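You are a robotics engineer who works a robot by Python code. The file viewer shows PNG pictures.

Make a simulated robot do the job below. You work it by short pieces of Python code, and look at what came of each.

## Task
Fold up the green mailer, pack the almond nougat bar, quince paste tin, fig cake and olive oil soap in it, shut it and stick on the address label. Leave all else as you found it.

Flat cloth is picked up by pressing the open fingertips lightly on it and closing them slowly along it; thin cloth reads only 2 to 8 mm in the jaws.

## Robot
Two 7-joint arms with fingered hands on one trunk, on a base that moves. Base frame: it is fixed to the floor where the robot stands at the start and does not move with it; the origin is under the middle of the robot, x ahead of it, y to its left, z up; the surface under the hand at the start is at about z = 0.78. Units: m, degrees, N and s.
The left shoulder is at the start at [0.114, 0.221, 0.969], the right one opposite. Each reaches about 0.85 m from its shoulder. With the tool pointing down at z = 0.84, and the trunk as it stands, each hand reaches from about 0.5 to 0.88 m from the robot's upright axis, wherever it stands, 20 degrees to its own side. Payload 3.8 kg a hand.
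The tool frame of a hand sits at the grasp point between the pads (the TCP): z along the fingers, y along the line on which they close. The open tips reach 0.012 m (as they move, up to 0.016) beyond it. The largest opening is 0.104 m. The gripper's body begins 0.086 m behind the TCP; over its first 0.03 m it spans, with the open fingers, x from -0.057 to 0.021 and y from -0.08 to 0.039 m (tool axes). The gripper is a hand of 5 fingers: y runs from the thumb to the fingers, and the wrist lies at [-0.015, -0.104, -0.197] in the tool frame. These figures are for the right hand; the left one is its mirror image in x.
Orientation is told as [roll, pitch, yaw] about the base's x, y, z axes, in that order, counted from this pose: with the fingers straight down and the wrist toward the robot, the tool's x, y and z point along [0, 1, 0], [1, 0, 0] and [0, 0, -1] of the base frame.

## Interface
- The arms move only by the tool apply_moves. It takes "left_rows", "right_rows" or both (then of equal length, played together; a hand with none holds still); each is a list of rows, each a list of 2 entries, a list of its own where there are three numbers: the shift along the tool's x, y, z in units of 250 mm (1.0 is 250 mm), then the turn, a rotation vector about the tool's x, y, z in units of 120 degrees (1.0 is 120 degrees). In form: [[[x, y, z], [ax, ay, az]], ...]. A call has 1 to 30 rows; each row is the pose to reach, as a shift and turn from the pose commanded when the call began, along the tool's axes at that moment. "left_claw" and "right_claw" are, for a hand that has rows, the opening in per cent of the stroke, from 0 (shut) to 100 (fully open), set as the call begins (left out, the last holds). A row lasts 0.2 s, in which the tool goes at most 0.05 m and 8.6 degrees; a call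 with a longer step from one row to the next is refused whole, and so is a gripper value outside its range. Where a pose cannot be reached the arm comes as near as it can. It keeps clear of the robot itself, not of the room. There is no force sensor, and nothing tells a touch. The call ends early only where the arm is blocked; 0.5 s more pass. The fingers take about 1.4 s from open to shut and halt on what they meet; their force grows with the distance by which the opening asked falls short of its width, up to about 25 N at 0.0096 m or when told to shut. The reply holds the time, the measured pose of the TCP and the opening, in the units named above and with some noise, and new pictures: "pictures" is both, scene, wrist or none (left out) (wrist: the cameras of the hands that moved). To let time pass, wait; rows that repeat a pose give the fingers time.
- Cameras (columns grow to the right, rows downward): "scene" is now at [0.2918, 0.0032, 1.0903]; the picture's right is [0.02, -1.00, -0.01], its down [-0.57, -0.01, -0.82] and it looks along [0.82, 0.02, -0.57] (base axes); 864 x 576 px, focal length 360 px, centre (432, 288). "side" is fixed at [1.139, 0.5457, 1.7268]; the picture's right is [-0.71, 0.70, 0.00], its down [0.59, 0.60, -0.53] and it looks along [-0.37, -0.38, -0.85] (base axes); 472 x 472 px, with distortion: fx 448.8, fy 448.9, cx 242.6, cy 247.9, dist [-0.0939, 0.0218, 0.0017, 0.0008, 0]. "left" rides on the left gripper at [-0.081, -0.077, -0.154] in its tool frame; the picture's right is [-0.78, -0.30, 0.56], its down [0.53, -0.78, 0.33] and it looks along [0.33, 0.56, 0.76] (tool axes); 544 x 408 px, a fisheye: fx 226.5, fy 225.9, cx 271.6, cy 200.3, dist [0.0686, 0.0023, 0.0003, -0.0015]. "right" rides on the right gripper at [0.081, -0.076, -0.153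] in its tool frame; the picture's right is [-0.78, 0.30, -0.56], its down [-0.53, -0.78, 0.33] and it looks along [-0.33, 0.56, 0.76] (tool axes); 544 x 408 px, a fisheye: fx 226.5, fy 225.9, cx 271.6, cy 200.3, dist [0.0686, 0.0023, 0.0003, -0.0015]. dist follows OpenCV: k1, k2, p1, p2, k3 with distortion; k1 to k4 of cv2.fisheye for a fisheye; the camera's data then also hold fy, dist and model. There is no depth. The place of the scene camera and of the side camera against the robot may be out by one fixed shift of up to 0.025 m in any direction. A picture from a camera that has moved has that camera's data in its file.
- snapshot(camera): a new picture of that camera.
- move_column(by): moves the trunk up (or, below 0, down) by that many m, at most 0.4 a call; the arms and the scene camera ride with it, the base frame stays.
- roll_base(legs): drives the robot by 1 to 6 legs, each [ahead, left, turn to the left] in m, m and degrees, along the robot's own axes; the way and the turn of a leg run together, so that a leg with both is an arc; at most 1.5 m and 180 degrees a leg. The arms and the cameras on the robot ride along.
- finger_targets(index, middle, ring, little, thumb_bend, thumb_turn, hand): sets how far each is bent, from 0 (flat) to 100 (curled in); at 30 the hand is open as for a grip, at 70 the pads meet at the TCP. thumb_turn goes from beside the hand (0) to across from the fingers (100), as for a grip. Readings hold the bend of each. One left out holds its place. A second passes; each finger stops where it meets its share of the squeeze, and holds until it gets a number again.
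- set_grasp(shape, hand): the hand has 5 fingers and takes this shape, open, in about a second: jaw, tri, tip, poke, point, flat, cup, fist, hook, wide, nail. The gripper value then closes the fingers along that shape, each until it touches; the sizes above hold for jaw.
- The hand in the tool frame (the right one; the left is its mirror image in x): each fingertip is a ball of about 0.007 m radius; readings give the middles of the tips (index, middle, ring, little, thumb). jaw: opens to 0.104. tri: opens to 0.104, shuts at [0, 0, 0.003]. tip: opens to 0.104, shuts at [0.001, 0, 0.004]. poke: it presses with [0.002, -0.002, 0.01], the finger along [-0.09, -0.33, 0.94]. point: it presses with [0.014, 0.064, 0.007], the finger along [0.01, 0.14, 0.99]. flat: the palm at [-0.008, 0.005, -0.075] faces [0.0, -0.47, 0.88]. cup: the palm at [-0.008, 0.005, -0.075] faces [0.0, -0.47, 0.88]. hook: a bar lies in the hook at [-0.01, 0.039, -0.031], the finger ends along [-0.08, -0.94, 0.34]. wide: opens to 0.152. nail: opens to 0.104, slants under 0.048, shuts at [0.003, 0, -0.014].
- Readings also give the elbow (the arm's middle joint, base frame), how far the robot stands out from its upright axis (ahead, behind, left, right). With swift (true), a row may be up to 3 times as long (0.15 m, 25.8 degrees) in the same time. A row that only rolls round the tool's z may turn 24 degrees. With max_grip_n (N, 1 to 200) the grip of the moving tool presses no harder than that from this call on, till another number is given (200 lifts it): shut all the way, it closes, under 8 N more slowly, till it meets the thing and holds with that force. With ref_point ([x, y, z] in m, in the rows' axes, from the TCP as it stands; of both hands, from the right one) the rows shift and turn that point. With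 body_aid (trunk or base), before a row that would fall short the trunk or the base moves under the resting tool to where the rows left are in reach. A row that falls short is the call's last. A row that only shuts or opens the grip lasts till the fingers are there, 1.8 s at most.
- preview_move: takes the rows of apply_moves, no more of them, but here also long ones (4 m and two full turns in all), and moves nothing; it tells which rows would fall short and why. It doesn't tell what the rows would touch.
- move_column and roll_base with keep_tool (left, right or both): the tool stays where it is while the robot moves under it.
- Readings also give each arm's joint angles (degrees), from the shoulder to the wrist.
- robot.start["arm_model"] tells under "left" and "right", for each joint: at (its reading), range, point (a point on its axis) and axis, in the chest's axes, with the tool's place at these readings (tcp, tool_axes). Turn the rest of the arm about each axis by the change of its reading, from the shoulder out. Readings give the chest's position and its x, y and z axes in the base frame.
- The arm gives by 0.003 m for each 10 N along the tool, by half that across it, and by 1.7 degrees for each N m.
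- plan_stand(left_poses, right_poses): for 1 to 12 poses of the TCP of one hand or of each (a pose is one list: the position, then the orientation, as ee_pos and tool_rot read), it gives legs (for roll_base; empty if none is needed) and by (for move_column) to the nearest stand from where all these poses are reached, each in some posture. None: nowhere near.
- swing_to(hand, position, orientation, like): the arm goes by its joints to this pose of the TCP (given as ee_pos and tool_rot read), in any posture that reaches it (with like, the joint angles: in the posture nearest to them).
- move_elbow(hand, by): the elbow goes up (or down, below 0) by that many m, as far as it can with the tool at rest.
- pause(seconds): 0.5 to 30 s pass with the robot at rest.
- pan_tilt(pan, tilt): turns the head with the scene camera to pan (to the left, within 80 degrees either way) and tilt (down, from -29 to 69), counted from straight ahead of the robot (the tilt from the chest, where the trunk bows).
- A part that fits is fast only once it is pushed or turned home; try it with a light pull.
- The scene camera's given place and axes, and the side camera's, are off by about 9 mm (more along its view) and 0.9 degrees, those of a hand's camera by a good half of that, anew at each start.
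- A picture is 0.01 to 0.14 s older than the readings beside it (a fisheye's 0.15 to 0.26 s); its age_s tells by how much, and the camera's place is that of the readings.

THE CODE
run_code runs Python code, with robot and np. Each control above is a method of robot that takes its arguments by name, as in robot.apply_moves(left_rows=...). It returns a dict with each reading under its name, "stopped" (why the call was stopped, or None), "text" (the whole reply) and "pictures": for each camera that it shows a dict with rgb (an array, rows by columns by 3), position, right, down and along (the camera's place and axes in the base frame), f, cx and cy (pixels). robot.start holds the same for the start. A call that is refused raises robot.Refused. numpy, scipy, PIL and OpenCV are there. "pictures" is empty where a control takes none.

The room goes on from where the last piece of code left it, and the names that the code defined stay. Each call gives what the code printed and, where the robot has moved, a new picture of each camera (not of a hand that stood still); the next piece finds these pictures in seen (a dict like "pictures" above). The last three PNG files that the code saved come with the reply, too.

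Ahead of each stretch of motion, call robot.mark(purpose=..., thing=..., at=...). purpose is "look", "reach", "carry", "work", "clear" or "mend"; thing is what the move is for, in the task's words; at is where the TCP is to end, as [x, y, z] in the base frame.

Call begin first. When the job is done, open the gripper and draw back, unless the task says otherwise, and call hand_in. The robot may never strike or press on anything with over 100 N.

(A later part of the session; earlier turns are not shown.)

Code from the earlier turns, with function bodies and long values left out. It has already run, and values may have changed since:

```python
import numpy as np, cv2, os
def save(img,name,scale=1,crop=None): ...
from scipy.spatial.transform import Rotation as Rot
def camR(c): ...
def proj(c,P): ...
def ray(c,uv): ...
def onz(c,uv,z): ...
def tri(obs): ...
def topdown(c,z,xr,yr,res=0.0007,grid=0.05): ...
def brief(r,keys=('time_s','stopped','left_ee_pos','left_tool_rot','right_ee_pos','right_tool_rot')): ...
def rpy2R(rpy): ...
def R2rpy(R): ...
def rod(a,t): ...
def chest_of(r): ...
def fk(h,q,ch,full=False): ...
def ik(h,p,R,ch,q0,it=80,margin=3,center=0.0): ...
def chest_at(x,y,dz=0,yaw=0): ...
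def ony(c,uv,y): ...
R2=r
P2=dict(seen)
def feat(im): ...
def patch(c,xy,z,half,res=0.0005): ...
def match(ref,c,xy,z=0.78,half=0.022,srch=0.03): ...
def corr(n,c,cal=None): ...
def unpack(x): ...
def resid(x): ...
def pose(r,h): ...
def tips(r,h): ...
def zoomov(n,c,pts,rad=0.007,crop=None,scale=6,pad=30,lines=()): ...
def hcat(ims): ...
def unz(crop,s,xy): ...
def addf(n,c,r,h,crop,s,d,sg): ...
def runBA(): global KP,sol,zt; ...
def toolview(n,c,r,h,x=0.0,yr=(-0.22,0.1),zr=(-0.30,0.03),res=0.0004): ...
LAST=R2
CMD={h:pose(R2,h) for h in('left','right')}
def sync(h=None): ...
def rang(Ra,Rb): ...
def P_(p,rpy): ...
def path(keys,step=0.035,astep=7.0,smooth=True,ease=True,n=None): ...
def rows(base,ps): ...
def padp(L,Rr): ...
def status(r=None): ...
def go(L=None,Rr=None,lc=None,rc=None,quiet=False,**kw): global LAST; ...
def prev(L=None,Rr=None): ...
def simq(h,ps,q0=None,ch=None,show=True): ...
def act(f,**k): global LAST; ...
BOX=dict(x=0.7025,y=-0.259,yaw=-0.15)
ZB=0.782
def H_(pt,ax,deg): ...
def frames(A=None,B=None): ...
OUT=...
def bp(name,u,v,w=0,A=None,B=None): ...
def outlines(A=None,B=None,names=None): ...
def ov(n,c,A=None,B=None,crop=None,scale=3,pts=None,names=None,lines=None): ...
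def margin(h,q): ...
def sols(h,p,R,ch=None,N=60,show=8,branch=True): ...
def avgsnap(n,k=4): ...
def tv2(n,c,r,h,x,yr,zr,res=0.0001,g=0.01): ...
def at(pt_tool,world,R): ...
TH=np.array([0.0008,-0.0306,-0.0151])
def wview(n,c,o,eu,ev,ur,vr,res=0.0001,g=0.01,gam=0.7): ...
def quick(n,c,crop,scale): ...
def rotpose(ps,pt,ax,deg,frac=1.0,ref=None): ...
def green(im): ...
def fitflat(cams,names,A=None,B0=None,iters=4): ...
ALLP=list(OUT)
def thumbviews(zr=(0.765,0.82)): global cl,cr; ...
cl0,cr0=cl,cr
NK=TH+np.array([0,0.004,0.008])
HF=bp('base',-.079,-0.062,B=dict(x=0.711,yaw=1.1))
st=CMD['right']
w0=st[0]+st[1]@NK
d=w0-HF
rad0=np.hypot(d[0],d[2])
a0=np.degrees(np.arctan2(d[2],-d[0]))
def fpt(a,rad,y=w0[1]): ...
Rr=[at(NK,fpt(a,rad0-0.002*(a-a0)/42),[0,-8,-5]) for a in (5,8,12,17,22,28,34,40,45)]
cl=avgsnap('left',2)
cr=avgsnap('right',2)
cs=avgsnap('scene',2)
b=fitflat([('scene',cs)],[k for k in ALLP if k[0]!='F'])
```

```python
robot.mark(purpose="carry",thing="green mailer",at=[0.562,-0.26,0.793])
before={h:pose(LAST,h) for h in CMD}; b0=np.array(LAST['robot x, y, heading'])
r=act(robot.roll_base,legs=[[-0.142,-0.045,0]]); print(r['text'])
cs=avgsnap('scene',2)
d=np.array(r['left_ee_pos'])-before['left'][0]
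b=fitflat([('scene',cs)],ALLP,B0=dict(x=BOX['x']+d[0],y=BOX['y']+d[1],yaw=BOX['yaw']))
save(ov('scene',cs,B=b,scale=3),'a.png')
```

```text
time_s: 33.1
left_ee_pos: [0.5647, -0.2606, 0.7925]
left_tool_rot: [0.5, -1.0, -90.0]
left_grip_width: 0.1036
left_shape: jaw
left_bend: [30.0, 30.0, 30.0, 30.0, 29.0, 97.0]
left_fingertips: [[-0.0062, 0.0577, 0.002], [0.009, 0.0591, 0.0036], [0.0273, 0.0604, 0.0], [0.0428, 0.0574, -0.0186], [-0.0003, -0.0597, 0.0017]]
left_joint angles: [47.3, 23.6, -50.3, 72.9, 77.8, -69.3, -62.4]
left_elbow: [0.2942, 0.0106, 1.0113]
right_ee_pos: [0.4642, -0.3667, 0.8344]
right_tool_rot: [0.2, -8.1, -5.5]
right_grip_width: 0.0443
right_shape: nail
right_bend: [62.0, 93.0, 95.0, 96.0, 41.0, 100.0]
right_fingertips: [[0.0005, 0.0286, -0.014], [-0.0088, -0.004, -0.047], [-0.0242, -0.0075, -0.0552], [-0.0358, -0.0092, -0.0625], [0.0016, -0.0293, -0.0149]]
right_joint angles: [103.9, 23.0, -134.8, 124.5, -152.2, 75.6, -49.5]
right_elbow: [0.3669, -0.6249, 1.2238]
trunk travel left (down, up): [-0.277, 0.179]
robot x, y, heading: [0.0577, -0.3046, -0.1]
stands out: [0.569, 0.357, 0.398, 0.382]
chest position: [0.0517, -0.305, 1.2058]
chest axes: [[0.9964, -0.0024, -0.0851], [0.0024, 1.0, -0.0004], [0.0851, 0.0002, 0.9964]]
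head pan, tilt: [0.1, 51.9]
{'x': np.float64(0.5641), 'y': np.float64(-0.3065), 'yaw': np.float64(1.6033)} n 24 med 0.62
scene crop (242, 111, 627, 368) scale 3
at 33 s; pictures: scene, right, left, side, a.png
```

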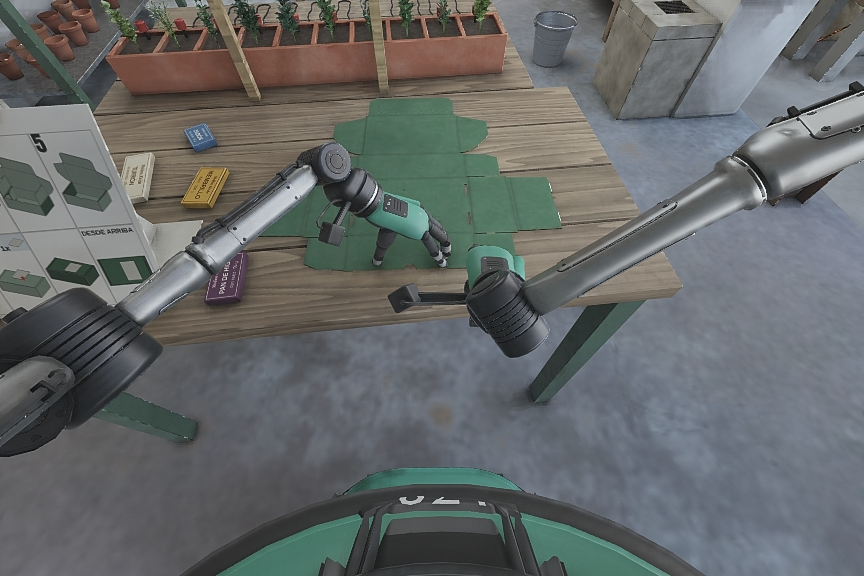

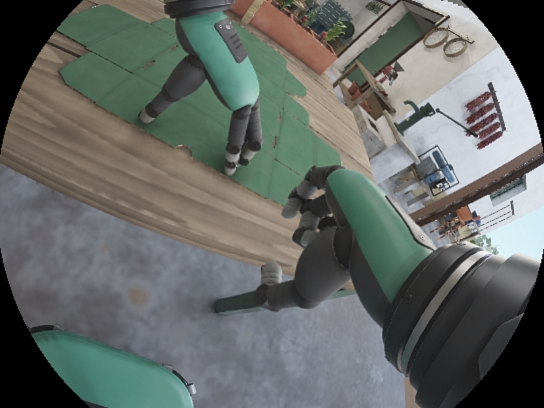

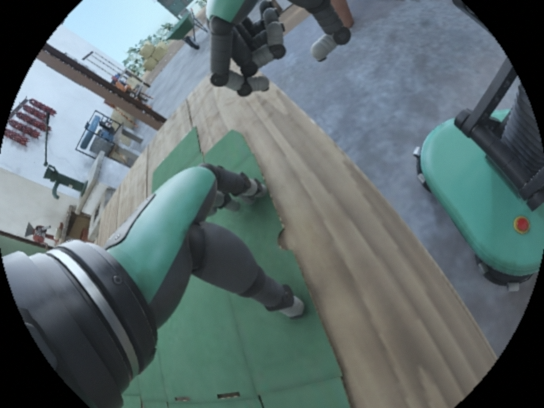

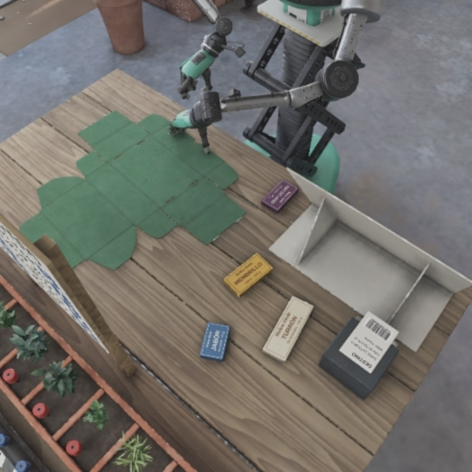

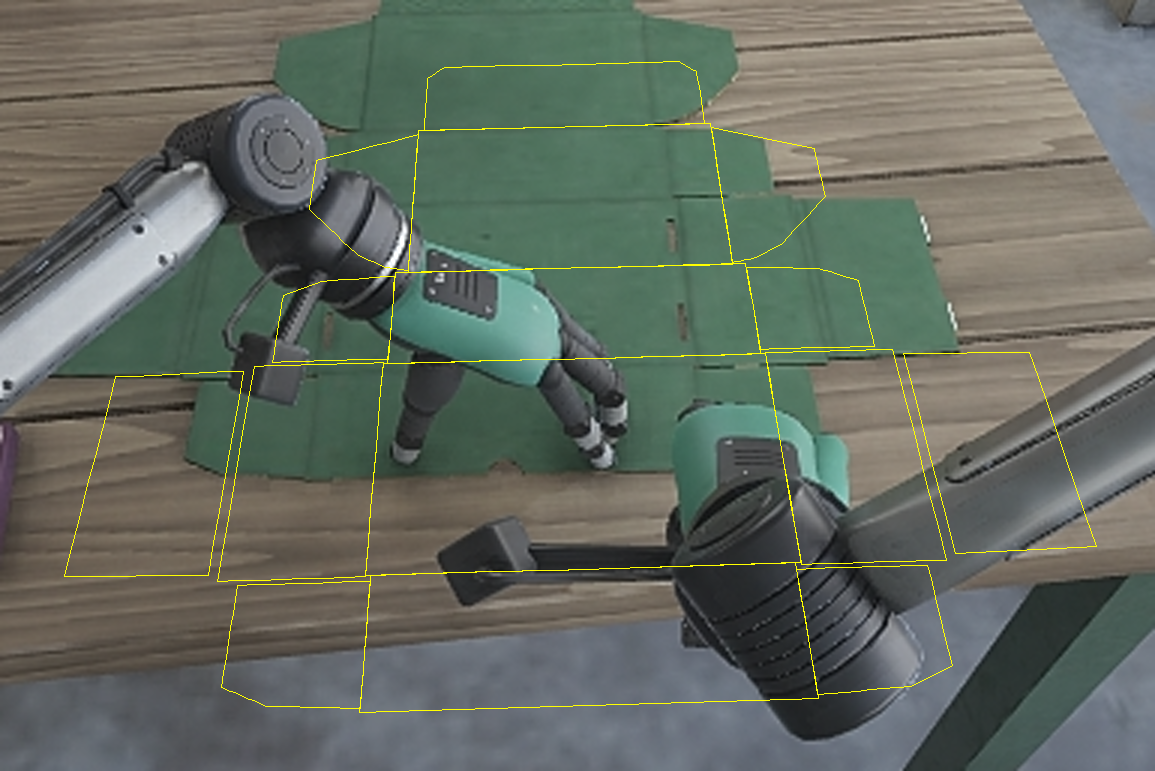

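```python
import re,ast
def true_cmd(h):
    # commanded pose from the preview's fingertip report
    ft=np.array(LAST[h+'_fingertips']); A=[];Bw=[]
    for sh in ([0,0,0],[.8,0,0],[-.8,0,0],[0,.8,0],[0,-.8,0],[0,0,-.8],[0,0,.8]):
        t=robot.preview_move(**{h+'_rows':[[sh,[0,0,0]]]})['text']
        m=re.search(h+r' fingertips at the last pose[^:]*: (\[\[.*?\]\])',t)
        if not m: continue
        A.append(ft+np.array(sh)*0.25); Bw.append(np.array(ast.literal_eval(m.group(1))))
    A=np.vstack(A); Bw=np.vstack(Bw); ca,cb=A.mean(0),Bw.mean(0); R,_=Rot.align_vectors(Bw-cb,A-ca); R=R.as_matrix(); p=cb-R@ca
    return p,R,np.abs(A@R.T+p-Bw).max(),len(A)
def resync(hs=('left','right')):
    for h in hs:
        p,R,e,n=true_cmd(h); CMD[h]=(p,R); print(h,'cmd',p,R2rpy(R).round(2),'fit %.4f n %d'%(e,n),'meas',LAST[h+'_ee_pos'],LAST[h+'_tool_rot'])
resync()
BOX.update(fitflat([('scene',cs)],ALLP)); fitflat([('side',seen['side'])],ALLP)
LM=np.array([0.0106,0.0588,0.0041]); RI=np.array([0.0007,0.0581,0.0019])
for rp in ([-6,3,0],[6,3,0]):
    R=rpy2R(rp); print(rp,(np.array(R2['left_fingertips'])-LM)@R.T)
for h,pt,w,rp in(('left',LM,bp('base',0.093,0.208,0.005),[-6,3,0]),('right',RI,bp('base',0.089,-0.24,0.005),[0,4,0])):
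    ps=at(pt,w,rp); print(h,ps[0]); pp=path([CMD[h],(ps[0]+[0,0,0.03],ps[1]),ps]); simq(h,pp); prev(*((pp,None) if h=='left' else (None,pp)))
```

```text
left cmd [ 0.5643 -0.2621  0.7929] [  0.57  -0.84 -90.  ] fit 0.0013 n 35 meas [0.5647, -0.2606, 0.7925] [0.5, -1.0, -90.0]
right cmd [ 0.465  -0.3681  0.8344] [ 0.21 -8.11 -5.38] fit 0.0012 n 35 meas [0.4642, -0.3667, 0.8344] [0.2, -8.1, -5.5]
{'x': np.float64(0.7141), 'y': np.float64(-0.2576), 'yaw': np.float64(1.5103)} n 175 med 0.13
{'x': np.float64(0.7126), 'y': np.float64(-0.2583), 'yaw': np.float64(1.577)} n 202 med 0.13
[-6, 3, 0] [[-0.0009 -0.0165  0.0039]
 [ 0.      0.      0.    ]
 [ 0.0017  0.017   0.0022]
 [-0.0004  0.0344  0.0193]
 [-0.1177 -0.01    0.0097]]
[6, 3, 0] [[-0.0011 -0.0169  0.0004]
 [ 0.      0.      0.    ]
 [ 0.0019  0.0162  0.0057]
 [-0.      0.0297  0.026 ]
 [-0.1178 -0.0105  0.0076]]
left [ 0.7431 -0.0573  0.7953]
left worst 0.0000 0.0 min [ 48.  24. -49.  43.  47. -69. -61.] max [ 60.  27. -42.  71.  78. -48.  15.] end [ 59.  24. -47.  43.  48. -48.  13.]
every row is in reach
left fingertips at the last pose, as now bent (base frame): [[0.801, -0.064, 0.789], [0.803, -0.049, 0.787], [0.803, -0.029, 0.789], [0.801, -0.013, 0.806], [0.683, -0.057, 0.797]]
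right [ 0.7515 -0.4958  0.7929]
right worst 0.0001 0.0 min [  88.   14. -142.   37. -151.   26. -148.] max [ 108.   28. -130.  120.  -78.   68.  -54.] end [  88.   14. -130.   37.  -78.   30. -148.]
every row is in reach
right fingertips at the last pose, as now bent (base frame): [[0.781, -0.495, 0.805], [0.75, -0.505, 0.84], [0.748, -0.52, 0.848], [0.747, -0.532, 0.855], [0.723, -0.495, 0.81]]
at 33 s; pictures: scene, side
```

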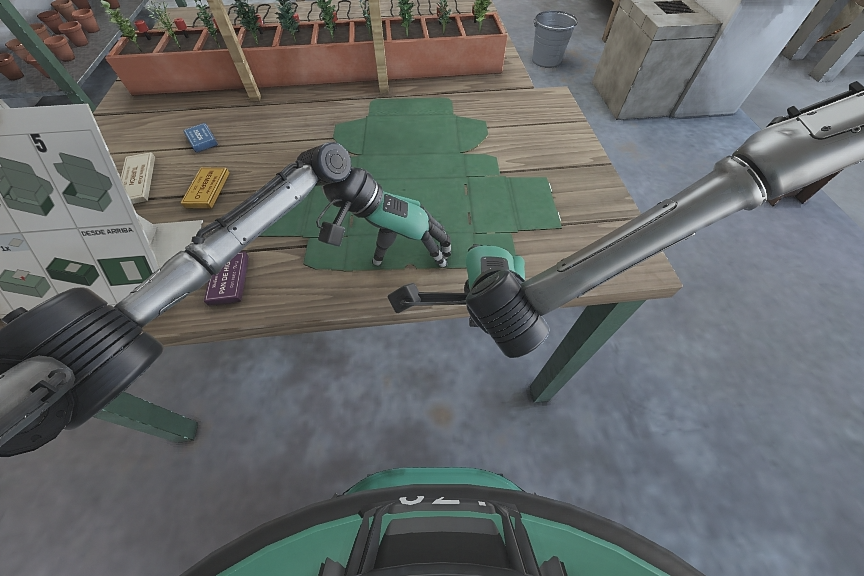

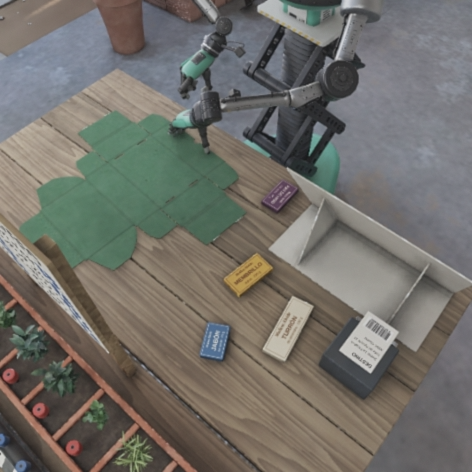

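```python
robot.mark(purpose="reach",thing="green mailer's front wall",at=[0.36,-0.46,0.76])
r=act(robot.set_grasp,shape='flat',hand='right'); print(r['right_fingertips'],r['right_bend'])
FT=np.array(r['right_fingertips'])
BT=dict(x=0.517,y=-0.30,yaw=5.2)
def bw(u,v,z,B=None):
    B={**BOX,**(B or {})}; a=np.radians(B['yaw']); return np.array([B['x']+u*np.cos(a)-v*np.sin(a),B['y']+u*np.sin(a)+v*np.cos(a),ZB+z])
def bR(rpy,B=None):
    B={**BOX,**(B or {})}; return Rot.from_euler('z',B['yaw'],degrees=True).as_matrix()@rpy2R(rpy)
MID=FT[1]
for nm,w,rp in [('under front',bw(-.14,-.06,-.025,BT),[0,0,60]),('front up',bw(-.06,-.06,.06,BT),[0,0,65]),('under wing',bw(.24,-.15,.008,BT),[0,3,50]),('lid up',bw(.09,-.08,.14,BT),[0,0,85]),('side',bw(-.06,-.19,-.02,BT),[0,0,30])]:
    ps=at(MID,w,bR(rp,BT)); print(nm,ps[0]); sols('right',ps[0],ps[1],N=60,show=7)
cs=avgsnap('scene',2); cr=avgsnap('right',2); cl=avgsnap('left',2)
save(hcat([zoomov('left',cl,tips(LAST,'right'),scale=3,pad=60)[0],zoomov('scene',cs,tips(LAST,'right'),scale=4,pad=50)[0]]),'a.png')
```

```text
[[0.0096, 0.093, -0.0215], [-0.0108, 0.0999, -0.0138], [-0.0312, 0.0905, -0.0172], [-0.0553, 0.0686, -0.029], [0.0477, 0.0527, -0.0456]] [3.0, 5.0, 6.0, 12.0, 34.0, 19.0]
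under front [ 0.3313 -0.4586  0.7432]
   m 18 [ -25.   15.   -0.  126. -135.   74.  120.] elbow [-0.03 -0.6   0.94]
   m 18 [ 43.  74. -89. 126.  48. -24.  -4.] elbow [ 0.16 -0.8   1.12]
   m 18 [ -10.   61.  -31.  126. -125.   41.  153.] elbow [ 0.08 -0.78  1.05]
   m 18 [ -22.   40.  -12.  126. -127.   57.  137.] elbow [ 0.01 -0.71  0.99]
   m 18 [ 10.  70. -53. 126.  53. -32. -17.] elbow [ 0.12 -0.79  1.08]
   m 18 [  6.  69. -49. 126.  54. -33. -18.] elbow [ 0.11 -0.79  1.08]
   m 18 [-21.  44. -14. 126.  53. -54. -41.] elbow [ 0.02 -0.72  1.  ]
front up [ 0.4187 -0.4555  0.8282]
   m 22 [  -1.   27.   -7.  122. -125.   85.  134.] elbow [ 0.09 -0.65  0.94]
   m 22 [   5.   47.  -19.  122. -114.   69.  143.] elbow [ 0.12 -0.73  1.  ]
   m 22 [ 47.  70. -70. 122.  79. -42. -27.] elbow [ 0.18 -0.79  1.12]
   m 22 [ 19.  62. -39. 122.  73. -54. -31.] elbow [ 0.15 -0.78  1.06]
   m 22 [ 21.  63. -41. 122.  74. -53. -30.] elbow [ 0.15 -0.78  1.06]
   m 22 [  7.  50. -23. 122.  68. -65. -36.] elbow [ 0.13 -0.74  1.01]
   m 22 [  2.  39. -14. 122.  62. -75. -41.] elbow [ 0.11 -0.7   0.97]
under wing [ 0.7034 -0.504   0.7814]
   m 28 [ 58.   7.  -4.  30.  39. -68. -68.] elbow [ 0.34 -0.56  1.05]
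   m 28 [ 72.  21. -84.  30. -67.  50. 117.] elbow [ 0.35 -0.61  1.1 ]
   m 28 [ 63.  17. -43.  30.  75. -60. -62.] elbow [ 0.34 -0.59  1.07]
   m 28 [ 66.  19. -60.  30.  90. -56. -62.] elbow [ 0.35 -0.6   1.08]
   m 28 [ 73.  21. -87.  30. 117. -50. -63.] elbow [ 0.35 -0.61  1.1 ]
   m 28 [ 58.   6.   0.  30.  35. -68. -69.] elbow [ 0.34 -0.56  1.05]
   m 28 [ 66.  20. -61.  30.  92. -55. -62.] elbow [ 0.35 -0.6   1.08]
lid up [ 0.6034 -0.4715  0.9082]
   m 47 [ 81.  43. -85.  71. 117. -68. -71.] elbow [ 0.32 -0.7   1.15]
   m 46 [ 82.  43. -86.  71. 118. -67. -71.] elbow [ 0.32 -0.7   1.15]
   m 45 [ 83.  43. -87.  71. 119. -67. -72.] elbow [ 0.32 -0.7   1.15]
   m 45 [ 84.  43. -89.  71. 119. -66. -72.] elbow [ 0.32 -0.7   1.16]
   m 41 [ 72.  41. -69.  71. 106. -74. -69.] elbow [ 0.31 -0.7   1.12]
   m 40 [ 88.  43. -95.  71. 124. -64. -73.] elbow [ 0.32 -0.7   1.17]
   m 38 [ 68.  40. -62.  71. 102. -77. -68.] elbow [ 0.31 -0.69  1.11]
side [ 0.3866 -0.5434  0.7482]
   m 21 [  68.   81. -114.  123.   17.  -21.   51.] elbow [ 0.15 -0.81  1.16]
   m 21 [  71.   80. -118.  123.   16.  -21.   53.] elbow [ 0.15 -0.81  1.16]
   m 21 [  59.   81. -104.  123.   19.  -22.   48.] elbow [ 0.15 -0.81  1.15]
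   m 21 [ 40.  81. -84. 123.  23. -23.  41.] elbow [ 0.13 -0.81  1.14]
   m 21 [ 40.  81. -84. 123.  23. -23.  41.] elbow [ 0.13 -0.81  1.14]
   m 21 [  54.   81. -100.  123.   20.  -22.   46.] elbow [ 0.14 -0.81  1.15]
   m 21 [ 26.  81. -70. 123.  26. -24.  37.] elbow [ 0.13 -0.81  1.14]
at 37 s; pictures: scene, right, left, side, a.png
```

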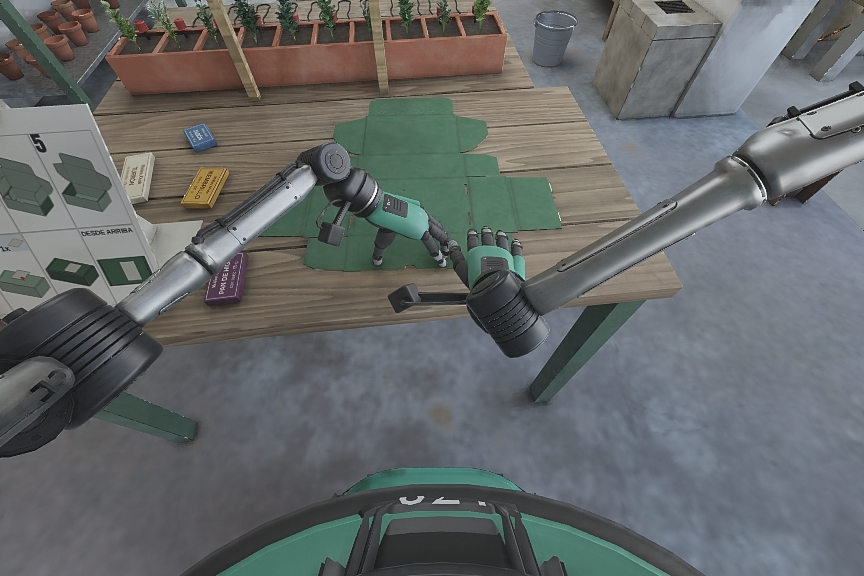

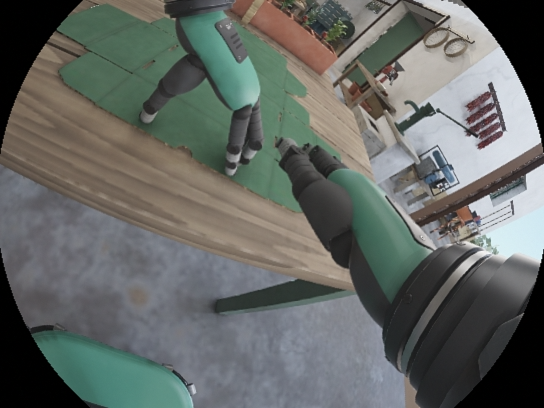

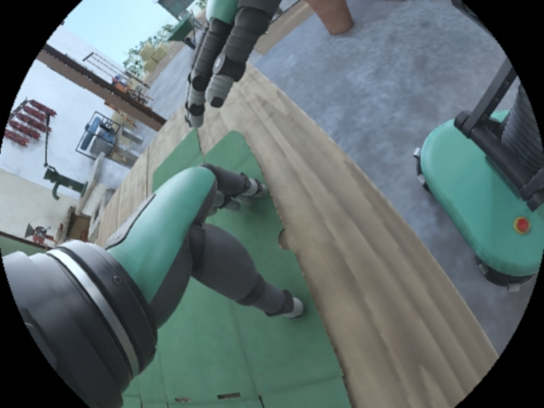

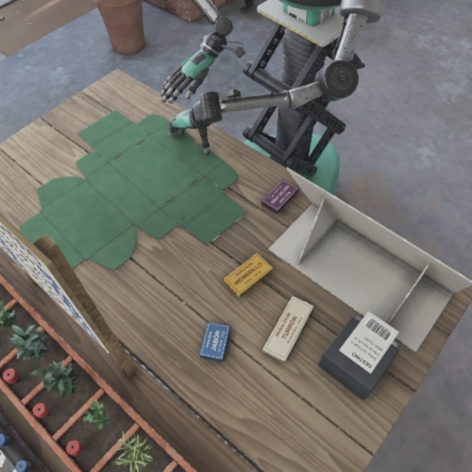

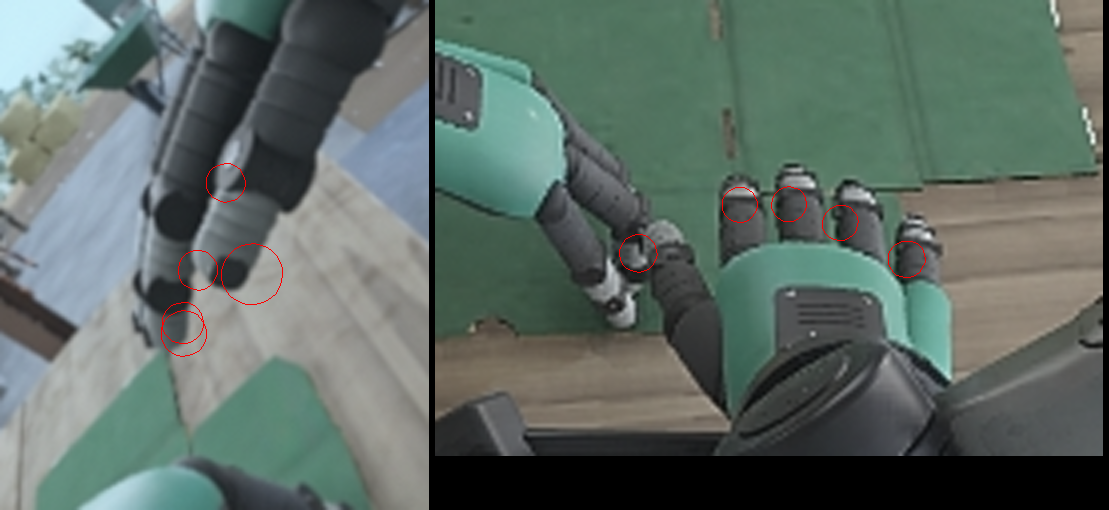

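```python
MCP=np.array([[0.008,0.027,-0.076],[-0.011,0.030,-0.075],[-0.029,0.027,-0.077],[-0.046,0.017,-0.082]]); FL=np.array([[.05,.036],[.054,.038],[.05,.036],[.042,.031]])
def handsph(h,ft):
    ft=np.array(ft,float).copy()
    if h=='left': ft[:,0]*=-1
    Sx=[]
    def cap(a,b,ra,rb,n,tag):
        for t in np.linspace(0,1,n): Sx.append((*(np.array(a)*(1-t)+np.array(b)*t),ra*(1-t)+rb*t,tag))
    for i in range(4):
        a=MCP[i]; b=ft[i]; d=b-a; D=np.linalg.norm(d); l1,l2=FL[i]
        if D<0.06: l2*=0.85
        x=np.clip((D*D+l1*l1-l2*l2)/(2*D),0,l1); hgt=np.sqrt(max(l1*l1-x*x,0)); e=d/D; nrm=np.array([0,e[2],-e[1]])
        pip=a+e*x+nrm*hgt; cap(a,pip,.010,.009,6,i); cap(pip,b,.009,.007,6,i)
    tb=np.array([0.004,-.022,-.088]); tt=ft[4]; mid=tb+(tt-tb)*0.42
    cap(tb,mid,.016,.014,4,4); cap(mid,tt,.011,.008,8,4)
    for x in(0.007,-0.009,-0.025,-0.043): cap([x*0.8,-.05,-.118],[x,.024,-.082],.016,.014,7,5)
    cap([-.015,-.066,-.14],[-.015,-.082,-.165],.035,.035,3,6); cap([-.015,-.104,-.197],[-.015,-.104,-.197],.04,.04,1,6)
    cap([0.0,-.08,-.165],[.075,-.085,-.168],.01,.01,6,7); cap([.092,-.087,-.168],[.092,-.087,-.168],.026,.026,1,7)
    Sx=np.array(Sx)
    if h=='left': Sx[:,0]*=-1
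    return Sx
def wsph(h,ps,ft=None):
    s=handsph(h,LAST[h+'_fingertips'] if ft is None else ft); s[:,:3]=ps[0]+s[:,:3]@ps[1].T; return s
def armsph(h,q,ch=None):
    _,_,pts,_=fk(h,q,ch or chest_of(LAST),True); o=[]
    for t in np.linspace(0,1,8): o.append((*(pts[3]*(1-t)+pts[5]*t),0.033,8))
    o.append((*pts[3],0.065,9))
    for t in np.linspace(0.2,1,5): o.append((*(pts[1]*(1-t)+pts[3]*t),0.05,9))
    return np.array(o)
TAG=['idx','mid','ring','lit','thumb','palm','wrist','cam','fore','upper']
def ss(a,b):
    D=np.linalg.norm(a[:,None,:3]-b[None,:,:3],axis=2)-a[:,None,3]-b[None,:,3]; i,j=np.unravel_index(D.argmin(),D.shape); return D[i,j],TAG[int(a[i,4])],TAG[int(b[j,4])]
def polyd(P,poly):
    # P in panel frame (n,3) -> distance to flat polygon
    poly=np.array(poly); n=len(poly); q=P[:,:2]; dmin=np.full(len(P),9.); cr=[]
    for i in range(n):
        a,b=poly[i],poly[(i+1)%n]; e=b-a; t=np.clip((q-a)@e/(e@e),0,1); dmin=np.minimum(dmin,np.linalg.norm(q-a-np.outer(t,e),axis=1)); cr.append(e[0]*(q[:,1]-a[1])-e[1]*(q[:,0]-a[0]))
    cr=np.array(cr); ins=(cr>=0).all(0)|(cr<=0).all(0); dmin[ins]=0; return np.hypot(dmin,P[:,2])
def boxclear(s,A=None,B=None,thr=0.008,skip=()):
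    T=frames(A,B); out=[]
    for k,o in OUT.items():
        if k in skip: continue
        Pp=(s[:,:3]-T[k][:3,3])@T[k][:3,:3]; d=polyd(Pp,o)-s[:,3]-0.001; i=d.argmin()
        if d[i]<thr: out.append('%s:%s%s %.0f'%(k,TAG[int(s[i,4])],'+' if Pp[i,2]>0 else '-',d[i]*1000))
    return out
def tabclear(s):
    # signed distance to table slab (front edge line)
    a=np.radians(5.2); u=(s[:,0]-0.4726)*np.cos(a)+(s[:,1]+0.30)*np.sin(a); dz=np.maximum(s[:,2]-0.7805,0.70-s[:,2]); du=-u
    d=np.where((du>0)&(dz>0),np.hypot(du,dz),np.maximum(du,dz))-s[:,3]; i=d.argmin(); return d[i],TAG[int(s[i,4])]
CARD=np.array([[0.4805,0.1317,0.785],[0.6316,0.1498,1.0447]]); 
def cardclear(s):
    e1=CARD[1]-CARD[0]; L1=np.linalg.norm(e1); e1=e1/L1; e2=np.array([-np.sin(np.radians(5.2)),np.cos(np.radians(5.2)),0]); e2-=e1*(e1@e2); e2/=np.linalg.norm(e2)
    Pp=(s[:,:3]-CARD[0])@np.array([e1,e2,np.cross(e1,e2)]).T; d=polyd(Pp,[(0,0),(L1,0),(L1,.43),(0,.43)])-s[:,3]; i=d.argmin(); return d[i],TAG[int(s[i,4])]
FLAT=np.array([[0.009,0.099,-0.027],[-0.012,0.106,-0.02],[-0.034,0.099,-0.024],[-0.054,0.075,-0.035],[0.041,0.055,-0.05]])
ch=chest_of(LAST)
st=P_([0.42,-0.50,0.95],[0,0,0]); q0=simq('right',path([CMD['right'],st]))[-1]
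for tgt in (P_([0.33,-0.52,0.90],[0,0,65]),):
    q1,ep,er=ik('right',tgt[0],tgt[1],ch,[20,70,-60,120,55,-35,-15]); print(q1,ep,er)
    for t in np.linspace(0,1,11):
        q=q0+(q1-q0)*t; ps=fk('right',q,ch); s=wsph('right',ps,FLAT); print(ps[0],'tip',(ps[0]+ps[1]@FLAT[1]).round(2),'table %.3f'%tabclear(s)[0],'elbow',fk('right',q,ch,True)[2][3].round(2))
```

```text
right worst 0.0177 2.0 min [ 108.   27. -146.  129. -152.   60.  -93.] max [ 137.   66. -136.  143. -132.   74.  -52.] end [ 137.   66. -146.  143. -132.   60.  -93.]
[ 30.4966 102.4081 -54.4029 141.      99.3042 -30.6495 -36.6393] 0.0086654596225221 1.1830631694389095
[ 0.4373 -0.4991  0.9461] tip [ 0.54 -0.51  0.96] table 0.175 elbow [ 0.21 -0.79  1.27]
[ 0.3679 -0.4268  0.9344] tip [ 0.47 -0.46  0.9 ] table 0.117 elbow [ 0.2  -0.79  1.25]
[ 0.3267 -0.3634  0.969 ] tip [ 0.4  -0.39  0.89] table 0.132 elbow [ 0.2  -0.8   1.22]
[ 0.3274 -0.3253  1.0249] tip [ 0.36 -0.34  0.92] table 0.178 elbow [ 0.18 -0.81  1.2 ]
[ 0.3652 -0.321   1.0721] tip [ 0.35 -0.31  0.97] table 0.209 elbow [ 0.17 -0.81  1.19]
[ 0.4201 -0.3488  1.0886] tip [ 0.37 -0.3   1.  ] table 0.225 elbow [ 0.15 -0.81  1.19]
[ 0.4663 -0.3977  1.0675] tip [ 0.41 -0.32  1.02] table 0.215 elbow [ 0.13 -0.82  1.19]
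[ 0.4831 -0.4521  1.018 ] tip [ 0.44 -0.35  1.01] table 0.198 elbow [ 0.11 -0.82  1.19]
[ 0.462  -0.497   0.9597] tip [ 0.45 -0.39  0.98] table 0.183 elbow [ 0.1  -0.82  1.21]
[ 0.4083 -0.5218  0.9138] tip [ 0.43 -0.42  0.94] table 0.162 elbow [ 0.09 -0.82  1.23]
[ 0.3372 -0.5233  0.8964] tip [ 0.39 -0.43  0.92] table 0.152 elbow [ 0.09 -0.82  1.25]
at 37 s; pictures: none, as the robot has not moved
```

```python
def bP(u,v,z,rpy,B=None): return (bw(u,v,z,B),bR(rpy,B))
HOLD=(0.002,0.03,[0,-1,-55])
zc=0.7930-ZB
Lh=bP(HOLD[0],HOLD[1],zc-0.005,HOLD[2])
L=path([CMD['left'],(CMD['left'][0]+[0.02,0.003,0.018],CMD['left'][1]),(Lh[0]+[-0.005,0,0.022],Lh[1]),Lh],step=0.025); QL=simq('left',L); prev(L,None)
sl=np.vstack([wsph('left',Lh),armsph('left',QL[-1])])
q0=np.array(LAST['right_joint angles'])
for tgt,like in ((P_([0.36,-0.52,0.83],[0,0,65]),[45,70,-80,120,65,-35,-15]),(P_([0.40,-0.55,0.86],[0,0,60]),[60,70,-100,120,60,-25,-10])):
    q1,ep,er=ik('right',tgt[0],tgt[1],ch,like); print(q1,ep,er)
    for t in np.linspace(0,1,11):
        q=q0+(q1-q0)*t; ps=fk('right',q,ch); s=wsph('right',ps,FLAT); print(ps[0],'tip',(ps[0]+ps[1]@FLAT[1]).round(2),'table %.3f'%tabclear(s)[0],'left',ss(s,sl),'minx %.2f'%(s[:,0]-s[:,3]).min())
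```

```text
left worst 0.0001 0.0 min [ 49.   8. -50.  31.  70. -71. -63.] max [ 63.  23. -46.  71.  78. -52. -46.] end [ 63.   8. -46.  31.  71. -52. -51.]
every row is in reach
left fingertips at the last pose, as now bent (base frame): [[0.745, -0.278, 0.786], [0.759, -0.268, 0.785], [0.773, -0.259, 0.789], [0.783, -0.247, 0.808], [0.68, -0.18, 0.786]]
[ 46.6517  89.366  -78.0124 131.4517  84.4075 -29.8786 -31.7781] 3.4836705981218645e-05 0.0029702599325871493
[ 0.4643 -0.3683  0.8346] tip [ 0.56 -0.39  0.87] table 0.082 left (np.float64(0.12117606156382704), 'thumb', 'cam') minx 0.29
[ 0.3706 -0.3603  0.7977] tip [ 0.46 -0.41  0.78] table 0.008 left (np.float64(0.1349942591541058), 'cam', 'upper') minx 0.29
[ 0.2914 -0.3223  0.8116] tip [ 0.35 -0.39  0.74] table 0.097 left (np.float64(0.15784549607303), 'cam', 'cam') minx 0.29
[ 0.2584 -0.2745  0.862 ] tip [ 0.26 -0.33  0.77] table 0.152 left (np.float64(0.1605211326875153), 'cam', 'cam') minx 0.22
[ 0.281  -0.2417  0.9206] tip [ 0.22 -0.27  0.83] table 0.155 left (np.float64(0.1867180406789269), 'cam', 'cam') minx 0.20
[ 0.3435 -0.2423  0.9591] tip [ 0.25 -0.23  0.9 ] table 0.137 left (np.float64(0.1666779466363393), 'lit', 'upper') minx 0.24
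[ 0.4145 -0.2807  0.9619] tip [ 0.32 -0.23  0.94] table 0.139 left (np.float64(0.12086015830705191), 'ring', 'upper') minx 0.31
[ 0.4617 -0.3465  0.9313] tip [ 0.4  -0.26  0.94] table 0.146 left (np.float64(0.153848295305262), 'ring', 'upper') minx 0.31
[ 0.4659 -0.4205  0.8843] tip [ 0.44 -0.32  0.91] table 0.125 left (np.float64(0.14443807337942727), 'ring', 'cam') minx 0.27
[ 0.4266 -0.4826  0.8441] tip [ 0.45 -0.38  0.88] table 0.094 left (np.float64(0.19700006225406325), 'ring', 'cam') minx 0.23
[ 0.36 -0.52  0.83] tip [ 0.42 -0.43  0.85] table 0.084 left (np.float64(0.26449627991632485), 'mid', 'cam') minx 0.21
[ 72.5875  90.7983 -95.9474 127.3545  93.6976 -34.3131 -34.279 ] 5.109421923945762e-06 0.0013113770732496475
[ 0.4643 -0.3683  0.8346] tip [ 0.56 -0.39  0.87] table 0.082 left (np.float64(0.12117606156382704), 'thumb', 'cam') minx 0.29
[ 0.383  -0.3727  0.8009] tip [ 0.48 -0.43  0.78] table 0.001 left (np.float64(0.14338705653132733), 'cam', 'upper') minx 0.30
[ 0.3145 -0.3412  0.8132] tip [ 0.37 -0.41  0.75] table 0.079 left (np.float64(0.1504403048470709), 'cam', 'cam') minx 0.31
[ 0.2908 -0.2948  0.8601] tip [ 0.29 -0.36  0.77] table 0.124 left (np.float64(0.15790557799468669), 'cam', 'cam') minx 0.25
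[ 0.3215 -0.2624  0.9172] tip [ 0.27 -0.29  0.83] table 0.144 left (np.float64(0.19070641488894513), 'cam', 'cam') minx 0.24
[ 0.3906 -0.2667  0.958 ] tip [ 0.31 -0.25  0.89] table 0.144 left (np.float64(0.16810225018250408), 'lit', 'upper') minx 0.29
[ 0.4651 -0.313   0.9665] tip [ 0.38 -0.25  0.93] table 0.138 left (np.float64(0.1443573379114287), 'ring', 'upper') minx 0.34
[ 0.5118 -0.3879  0.9427] tip [ 0.45 -0.3   0.94] table 0.129 left (np.float64(0.12271970111108435), 'ring', 'cam') minx 0.34
[ 0.5119 -0.4666  0.9021] tip [ 0.5  -0.36  0.92] table 0.120 left (np.float64(0.14290540266570428), 'ring', 'cam') minx 0.30
[ 0.4679 -0.5247  0.8676] tip [ 0.5  -0.42  0.89] table 0.104 left (np.float64(0.2067578782505047), 'mid', 'cam') minx 0.27
[ 0.4  -0.55  0.86] tip [ 0.46 -0.46  0.88] table 0.095 left (np.float64(0.25966805399506043), 'mid', 'cam') minx 0.25
at 39 s; pictures: scene, side
```

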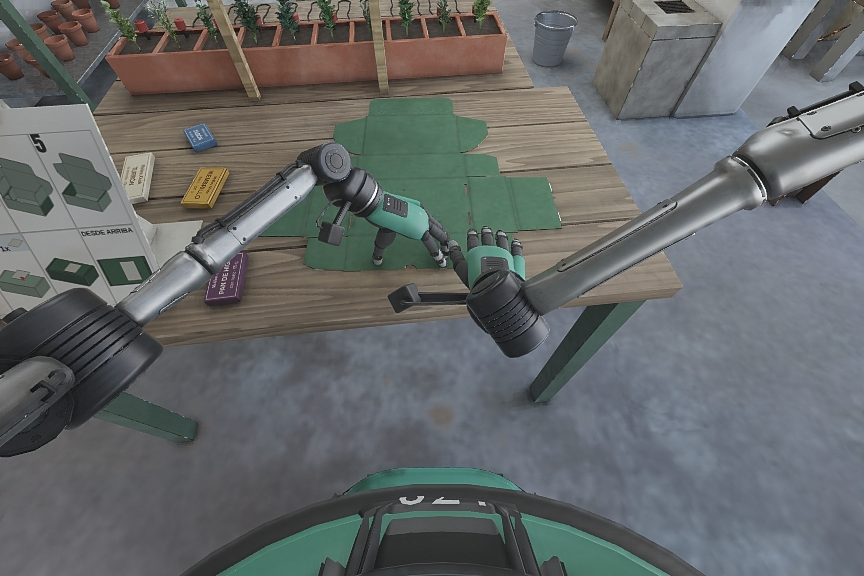

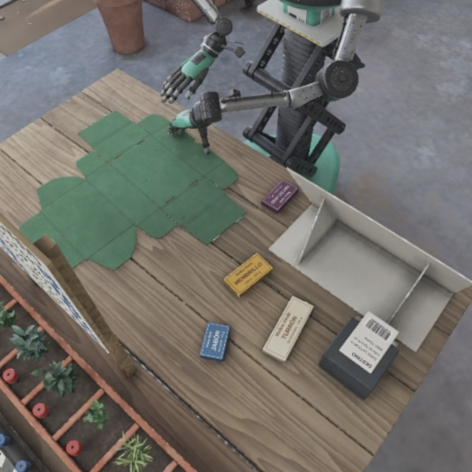

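```python
st=P_([0.51,-0.50,0.92],[0,0,-5]); Rr=path([CMD['right'],st],n=len(L)-2); q0=simq('right',Rr)[-1]
tgt=P_([0.39,-0.54,0.87],[0,0,62]); q1,ep,er=ik('right',tgt[0],tgt[1],ch,[50,80,-80,125,85,-35,-30]); print(q1,ep,er)
worst=1
for t in np.linspace(0,1,21):
    q=q0+(q1-q0)*t; ps=fk('right',q,ch); s=wsph('right',ps,FLAT); worst=min(worst,tabclear(s)[0],ss(s,sl)[0])
print('worst clearance',worst)
if worst>0.04:
    robot.mark(purpose="reach",thing="green mailer",at=Lh[0].tolist())
    if go(L,Rr):
        robot.mark(purpose="reach",thing="green mailer's front wall",at=tgt[0].tolist())
        r=act(robot.swing_to,hand='right',position=tgt[0].tolist(),orientation=[0,0,62],like=q1.tolist()); print(r['text'])
        resync(); print(tips(LAST,'left'))
```

```text
right worst 0.0000 0.0 min [ 107.   26. -146.  126. -151.   52.  -82.] max [ 131.   51. -136.  129. -133.   73.  -52.] end [ 131.   51. -146.  128. -133.   52.  -82.]
[ 53.464   91.7798 -75.9072 130.1522  93.6889 -35.278  -34.0036] 3.6897430068037104e-07 7.680062738182631e-05
worst clearance 0.06587646294219393
NOTE ["left joints allow a turn about the tool's z of: [0.0, -100.0]", "right joints allow a turn about the tool's z of: [300.0, -40.0]"]
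left [ 0.7167 -0.2289  0.7932] [0.0, -1.9, -53.5] err mm [ 1.4 -1.4  5.2] 0.9deg w 0.0967 jaw q [ 63.   7. -46.  31.  72. -52. -52.]
right [ 0.5075 -0.4997  0.9199] [-0.1, -0.3, -5.2] err mm [-2.5  0.3 -0.1] 0.4deg w 0.0962 flat q [ 111.   62. -124.  128. -137.   62.  -92.]
t 41.4 stopped None
time_s: 46.8
left_ee_pos: [0.7172, -0.2293, 0.7933]
left_tool_rot: [-0.1, -1.2, -53.4]
left_grip_width: 0.095
left_shape: jaw
left_bend: [30.0, 30.0, 30.0, 30.0, 38.0, 97.0]
left_fingertips: [[-0.0062, 0.0577, 0.002], [0.0106, 0.0586, 0.0041], [0.0273, 0.0604, 0.0], [0.0428, 0.0574, -0.0186], [-0.0005, -0.0577, 0.0021]]
left_joint angles: [62.9, 7.9, -46.8, 31.6, 71.6, -52.0, -50.2]
left_elbow: [0.3525, -0.0683, 1.066]
right_ee_pos: [0.3889, -0.5404, 0.8698]
right_tool_rot: [-0.1, 0.1, 61.8]
right_grip_width: 0.0962
right_shape: flat
right_bend: [0.0, 0.0, 1.0, 0.0, 32.0, 0.0]
right_fingertips: [[0.0112, 0.0963, -0.0244], [-0.0107, 0.1058, -0.0186], [-0.0323, 0.0966, -0.0242], [-0.0548, 0.0762, -0.0349], [0.0403, 0.0571, -0.047]]
right_joint angles: [70.2, 91.9, -92.4, 130.3, 93.1, -35.8, -33.6]
right_elbow: [0.1135, -0.82, 1.1951]
trunk travel left (down, up): [-0.277, 0.179]
robot x, y, heading: [0.0579, -0.3045, -0.1]
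stands out: [0.738, 0.357, 0.352, 0.581]
chest position: [0.052, -0.3057, 1.2061]
chest axes: [[0.9964, -0.0024, -0.0851], [0.0024, 1.0, 0.0001], [0.0851, -0.0003, 0.9964]]
head pan, tilt: [0.1, 51.9]
left cmd [ 0.7153 -0.2276  0.7878] [ -0.03  -1.1  -53.42] fit 0.0020 n 35 meas [0.7172, -0.2293, 0.7933] [-0.1, -1.2, -53.4]
right cmd [ 0.3902 -0.5402  0.8702] [-0.03  0.   62.01] fit 0.0010 n 35 meas [0.3889, -0.5404, 0.8698] [-0.1, 0.1, 61.8]
[[ 0.7466 -0.2793  0.7925]
 [ 0.7607 -0.2701  0.7904]
 [ 0.7751 -0.2615  0.7945]
 [ 0.7856 -0.2495  0.813 ]
 [ 0.6824 -0.1833  0.79  ]]
at 48 s; pictures: scene, right, left, side
```

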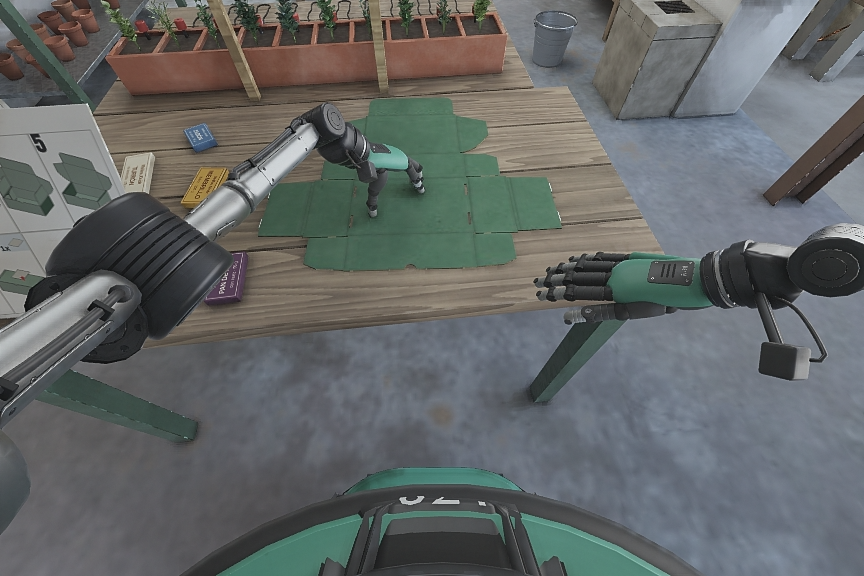

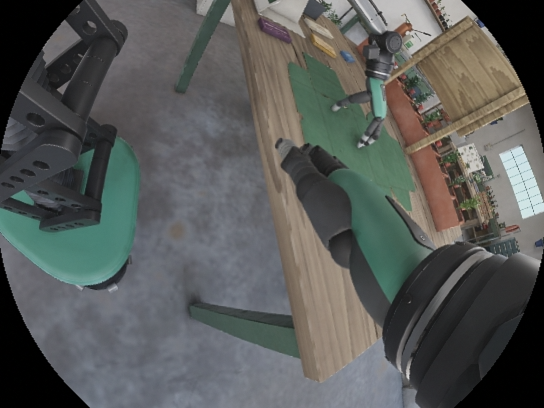

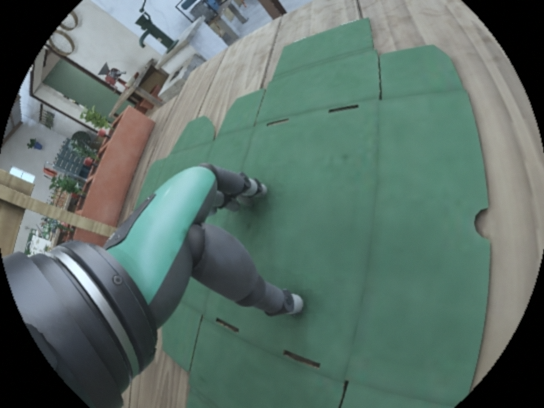

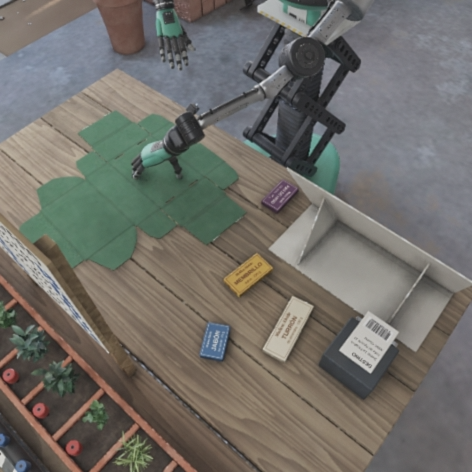

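```python
FLAT=np.array(LAST['right_fingertips']); MID=FLAT[1].copy()
BOX.update(fitflat([('scene',seen['scene'])],ALLP)); B_start=dict(BOX); L_start=CMD['left']
def carry(ps,B0,B1):
    Rz=Rot.from_euler('z',B1['yaw']-B0['yaw'],degrees=True).as_matrix(); c0=np.array([B0['x'],B0['y'],0]); c1=np.array([B1['x'],B1['y'],0])
    return (c1+Rz@(ps[0]-c0),Rz@ps[1])
B1=dict(x=B_start['x']-0.035,y=B_start['y']-0.02,yaw=B_start['yaw']+0.5)
robot.mark(purpose="carry",thing="green mailer",at=carry(L_start,B_start,BT)[0].tolist())
L=path([L_start,carry(L_start,B_start,B1)],step=0.01); go(L,None); print(LAST['left_bend'],tips(LAST,'left'))
cs=avgsnap('scene',2); print(B1); b=fitflat([('scene',cs)],ALLP,B0=B1); b0=fitflat([('scene',cs)],ALLP,B0=B_start)
```

```text
{'x': np.float64(0.7142), 'y': np.float64(-0.2577), 'yaw': np.float64(1.5385)} n 202 med 0.14
NOTE ["left joints allow a turn about the tool's z of: [20.0, -110.0]"]
left [ 0.6825 -0.2484  0.7933] [0.1, -1.3, -52.8] err mm [ 2.4 -0.9  5.5] 0.3deg w 0.0949 jaw q [ 55.  15. -50.  54.  65. -52. -34.]
right [ 0.3894 -0.5403  0.8697] [-0.2, 0.1, 61.8] err mm [-0.8 -0.1 -0.5] 0.3deg w 0.0962 flat q [ 70.  92. -92. 130.  93. -36. -34.]
t 49.9 stopped None
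[30.0, 30.0, 30.0, 30.0, 37.0, 98.0] [[ 0.7125 -0.2981  0.7926]
 [ 0.7264 -0.2887  0.7905]
 [ 0.7408 -0.28    0.7947]
 [ 0.751  -0.2679  0.8133]
 [ 0.647  -0.2053  0.7898]]
{'x': np.float64(0.6791951236420449), 'y': np.float64(-0.2776534196898094), 'yaw': np.float64(2.0385164402277454)}
{'x': np.float64(0.7143), 'y': np.float64(-0.2577), 'yaw': np.float64(1.5231)} n 185 med 0.14
{'x': np.float64(0.7143), 'y': np.float64(-0.2577), 'yaw': np.float64(1.5255)} n 185 med 0.13
at 50 s; pictures: scene, left, side
```

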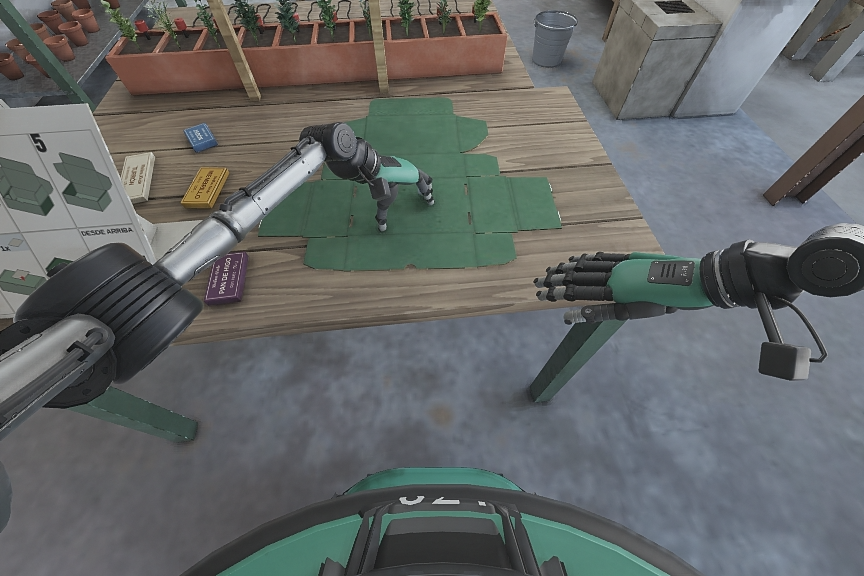

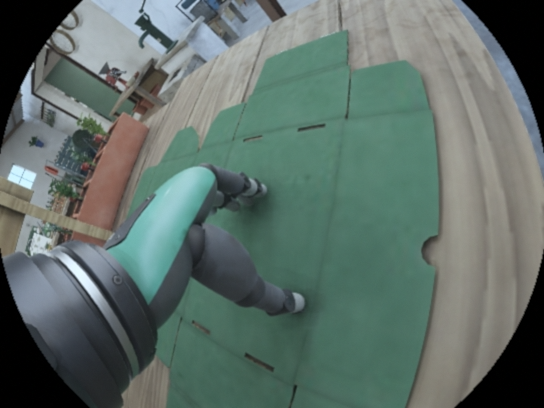

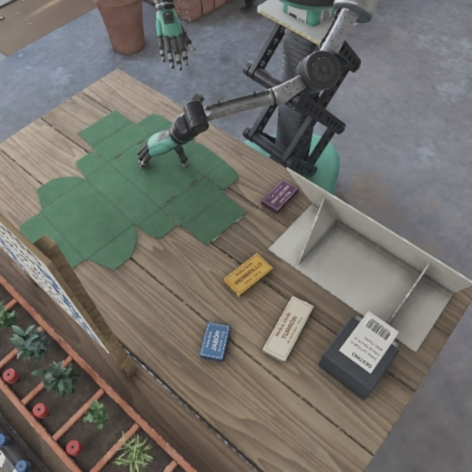

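```python
BOX.update(x=0.7143,y=-0.2577,yaw=1.52); B_start=dict(BOX)
zt_=0.7805-ZB
def lp(u,v,z,B=None): return at(LM,bw(u,v,z,B),bR([-6,3,0],B))
def rp_(u,v,z,B=None): return at(MID,bw(u,v,z,B),bR([0,12,15],B))
zl=zt_+0.008-0.003; zr=zt_+0.007-0.004
L=path([CMD['left'],(CMD['left'][0]+[0.003,0.01,0.022],CMD['left'][1]),lp(0.093,0.208,0.035),lp(0.093,0.208,zl)],step=0.025)
Rr=path([CMD['right'],rp_(0.085,-0.24,0.05),rp_(0.095,-0.24,zr)],step=0.035,n=len(L))
QL=simq('left',L); QR=simq('right',Rr); print(np.round(QR[::2])); prev(L,Rr)
print(boxclear(wsph('left',L[-1])),boxclear(wsph('right',Rr[-1])))
def Bmid(s):
    sy=min(1,s*1.6); return dict(x=B_start['x']+(BT['x']-B_start['x'])*s,y=B_start['y']+(BT['y']-B_start['y'])*sy,yaw=B_start['yaw']+(BT['yaw']-B_start['yaw'])*s)
L2=[lp(0.086,0.201,zl,Bmid(s)) for s in np.linspace(0,1,16)]; R2_=[rp_(0.083,-0.24,zr,Bmid(s)) for s in np.linspace(0,1,16)]
simq('left',L2,QL[-1]); simq('right',R2_,QR[-1])
```

```text
left worst 0.0001 0.0 min [ 55.  17. -49.  44.  45. -54. -34.] max [ 59.  26. -44.  59.  65. -49.  17.] end [ 58.  23. -45.  44.  45. -49.  15.]
right worst 0.0001 0.0 min [ 71.  25. -91.  43.  79. -51. -27.] max [ 80.  86. -88. 125.  91. -38.  11.] end [ 75.  25. -89.  43.  81. -47.   4.]
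[[ 71.  86. -91. 125.  91. -38. -27.]
 [ 74.  73. -89. 111.  87. -42. -16.]
 [ 77.  58. -88.  94.  84. -46.  -7.]
 [ 79.  45. -89.  76.  82. -49.   1.]
 [ 80.  35. -90.  61.  80. -51.   8.]
 [ 78.  28. -90.  50.  80. -49.   7.]]
every row is in reach
left fingertips at the last pose, as now bent (base frame): [[0.801, -0.064, 0.788], [0.802, -0.047, 0.786], [0.803, -0.03, 0.788], [0.8, -0.013, 0.805], [0.688, -0.061, 0.796]]
right fingertips at the last pose, as now bent (base frame): [[0.801, -0.477, 0.79], [0.816, -0.495, 0.784], [0.815, -0.518, 0.79], [0.804, -0.545, 0.806], [0.761, -0.458, 0.821]]
['BL:idx+ -1', 'L:thumb+ 4'] ['R2:idx+ 3']
left worst 0.0000 0.0 min [ 24.  24. -46.  48.  25. -63.  18.] max [ 56.  51. -43. 112.  44. -50.  57.] end [ 24.  51. -43. 112.  25. -63.  57.]
right worst 0.0000 0.0 min [ 72.  28. -97.  50.  59. -46.   8.] max [ 75.  65. -91. 104.  79. -44.  32.] end [ 72.  65. -97. 104.  59. -44.  32.]
at 52 s; pictures: scene, side
```

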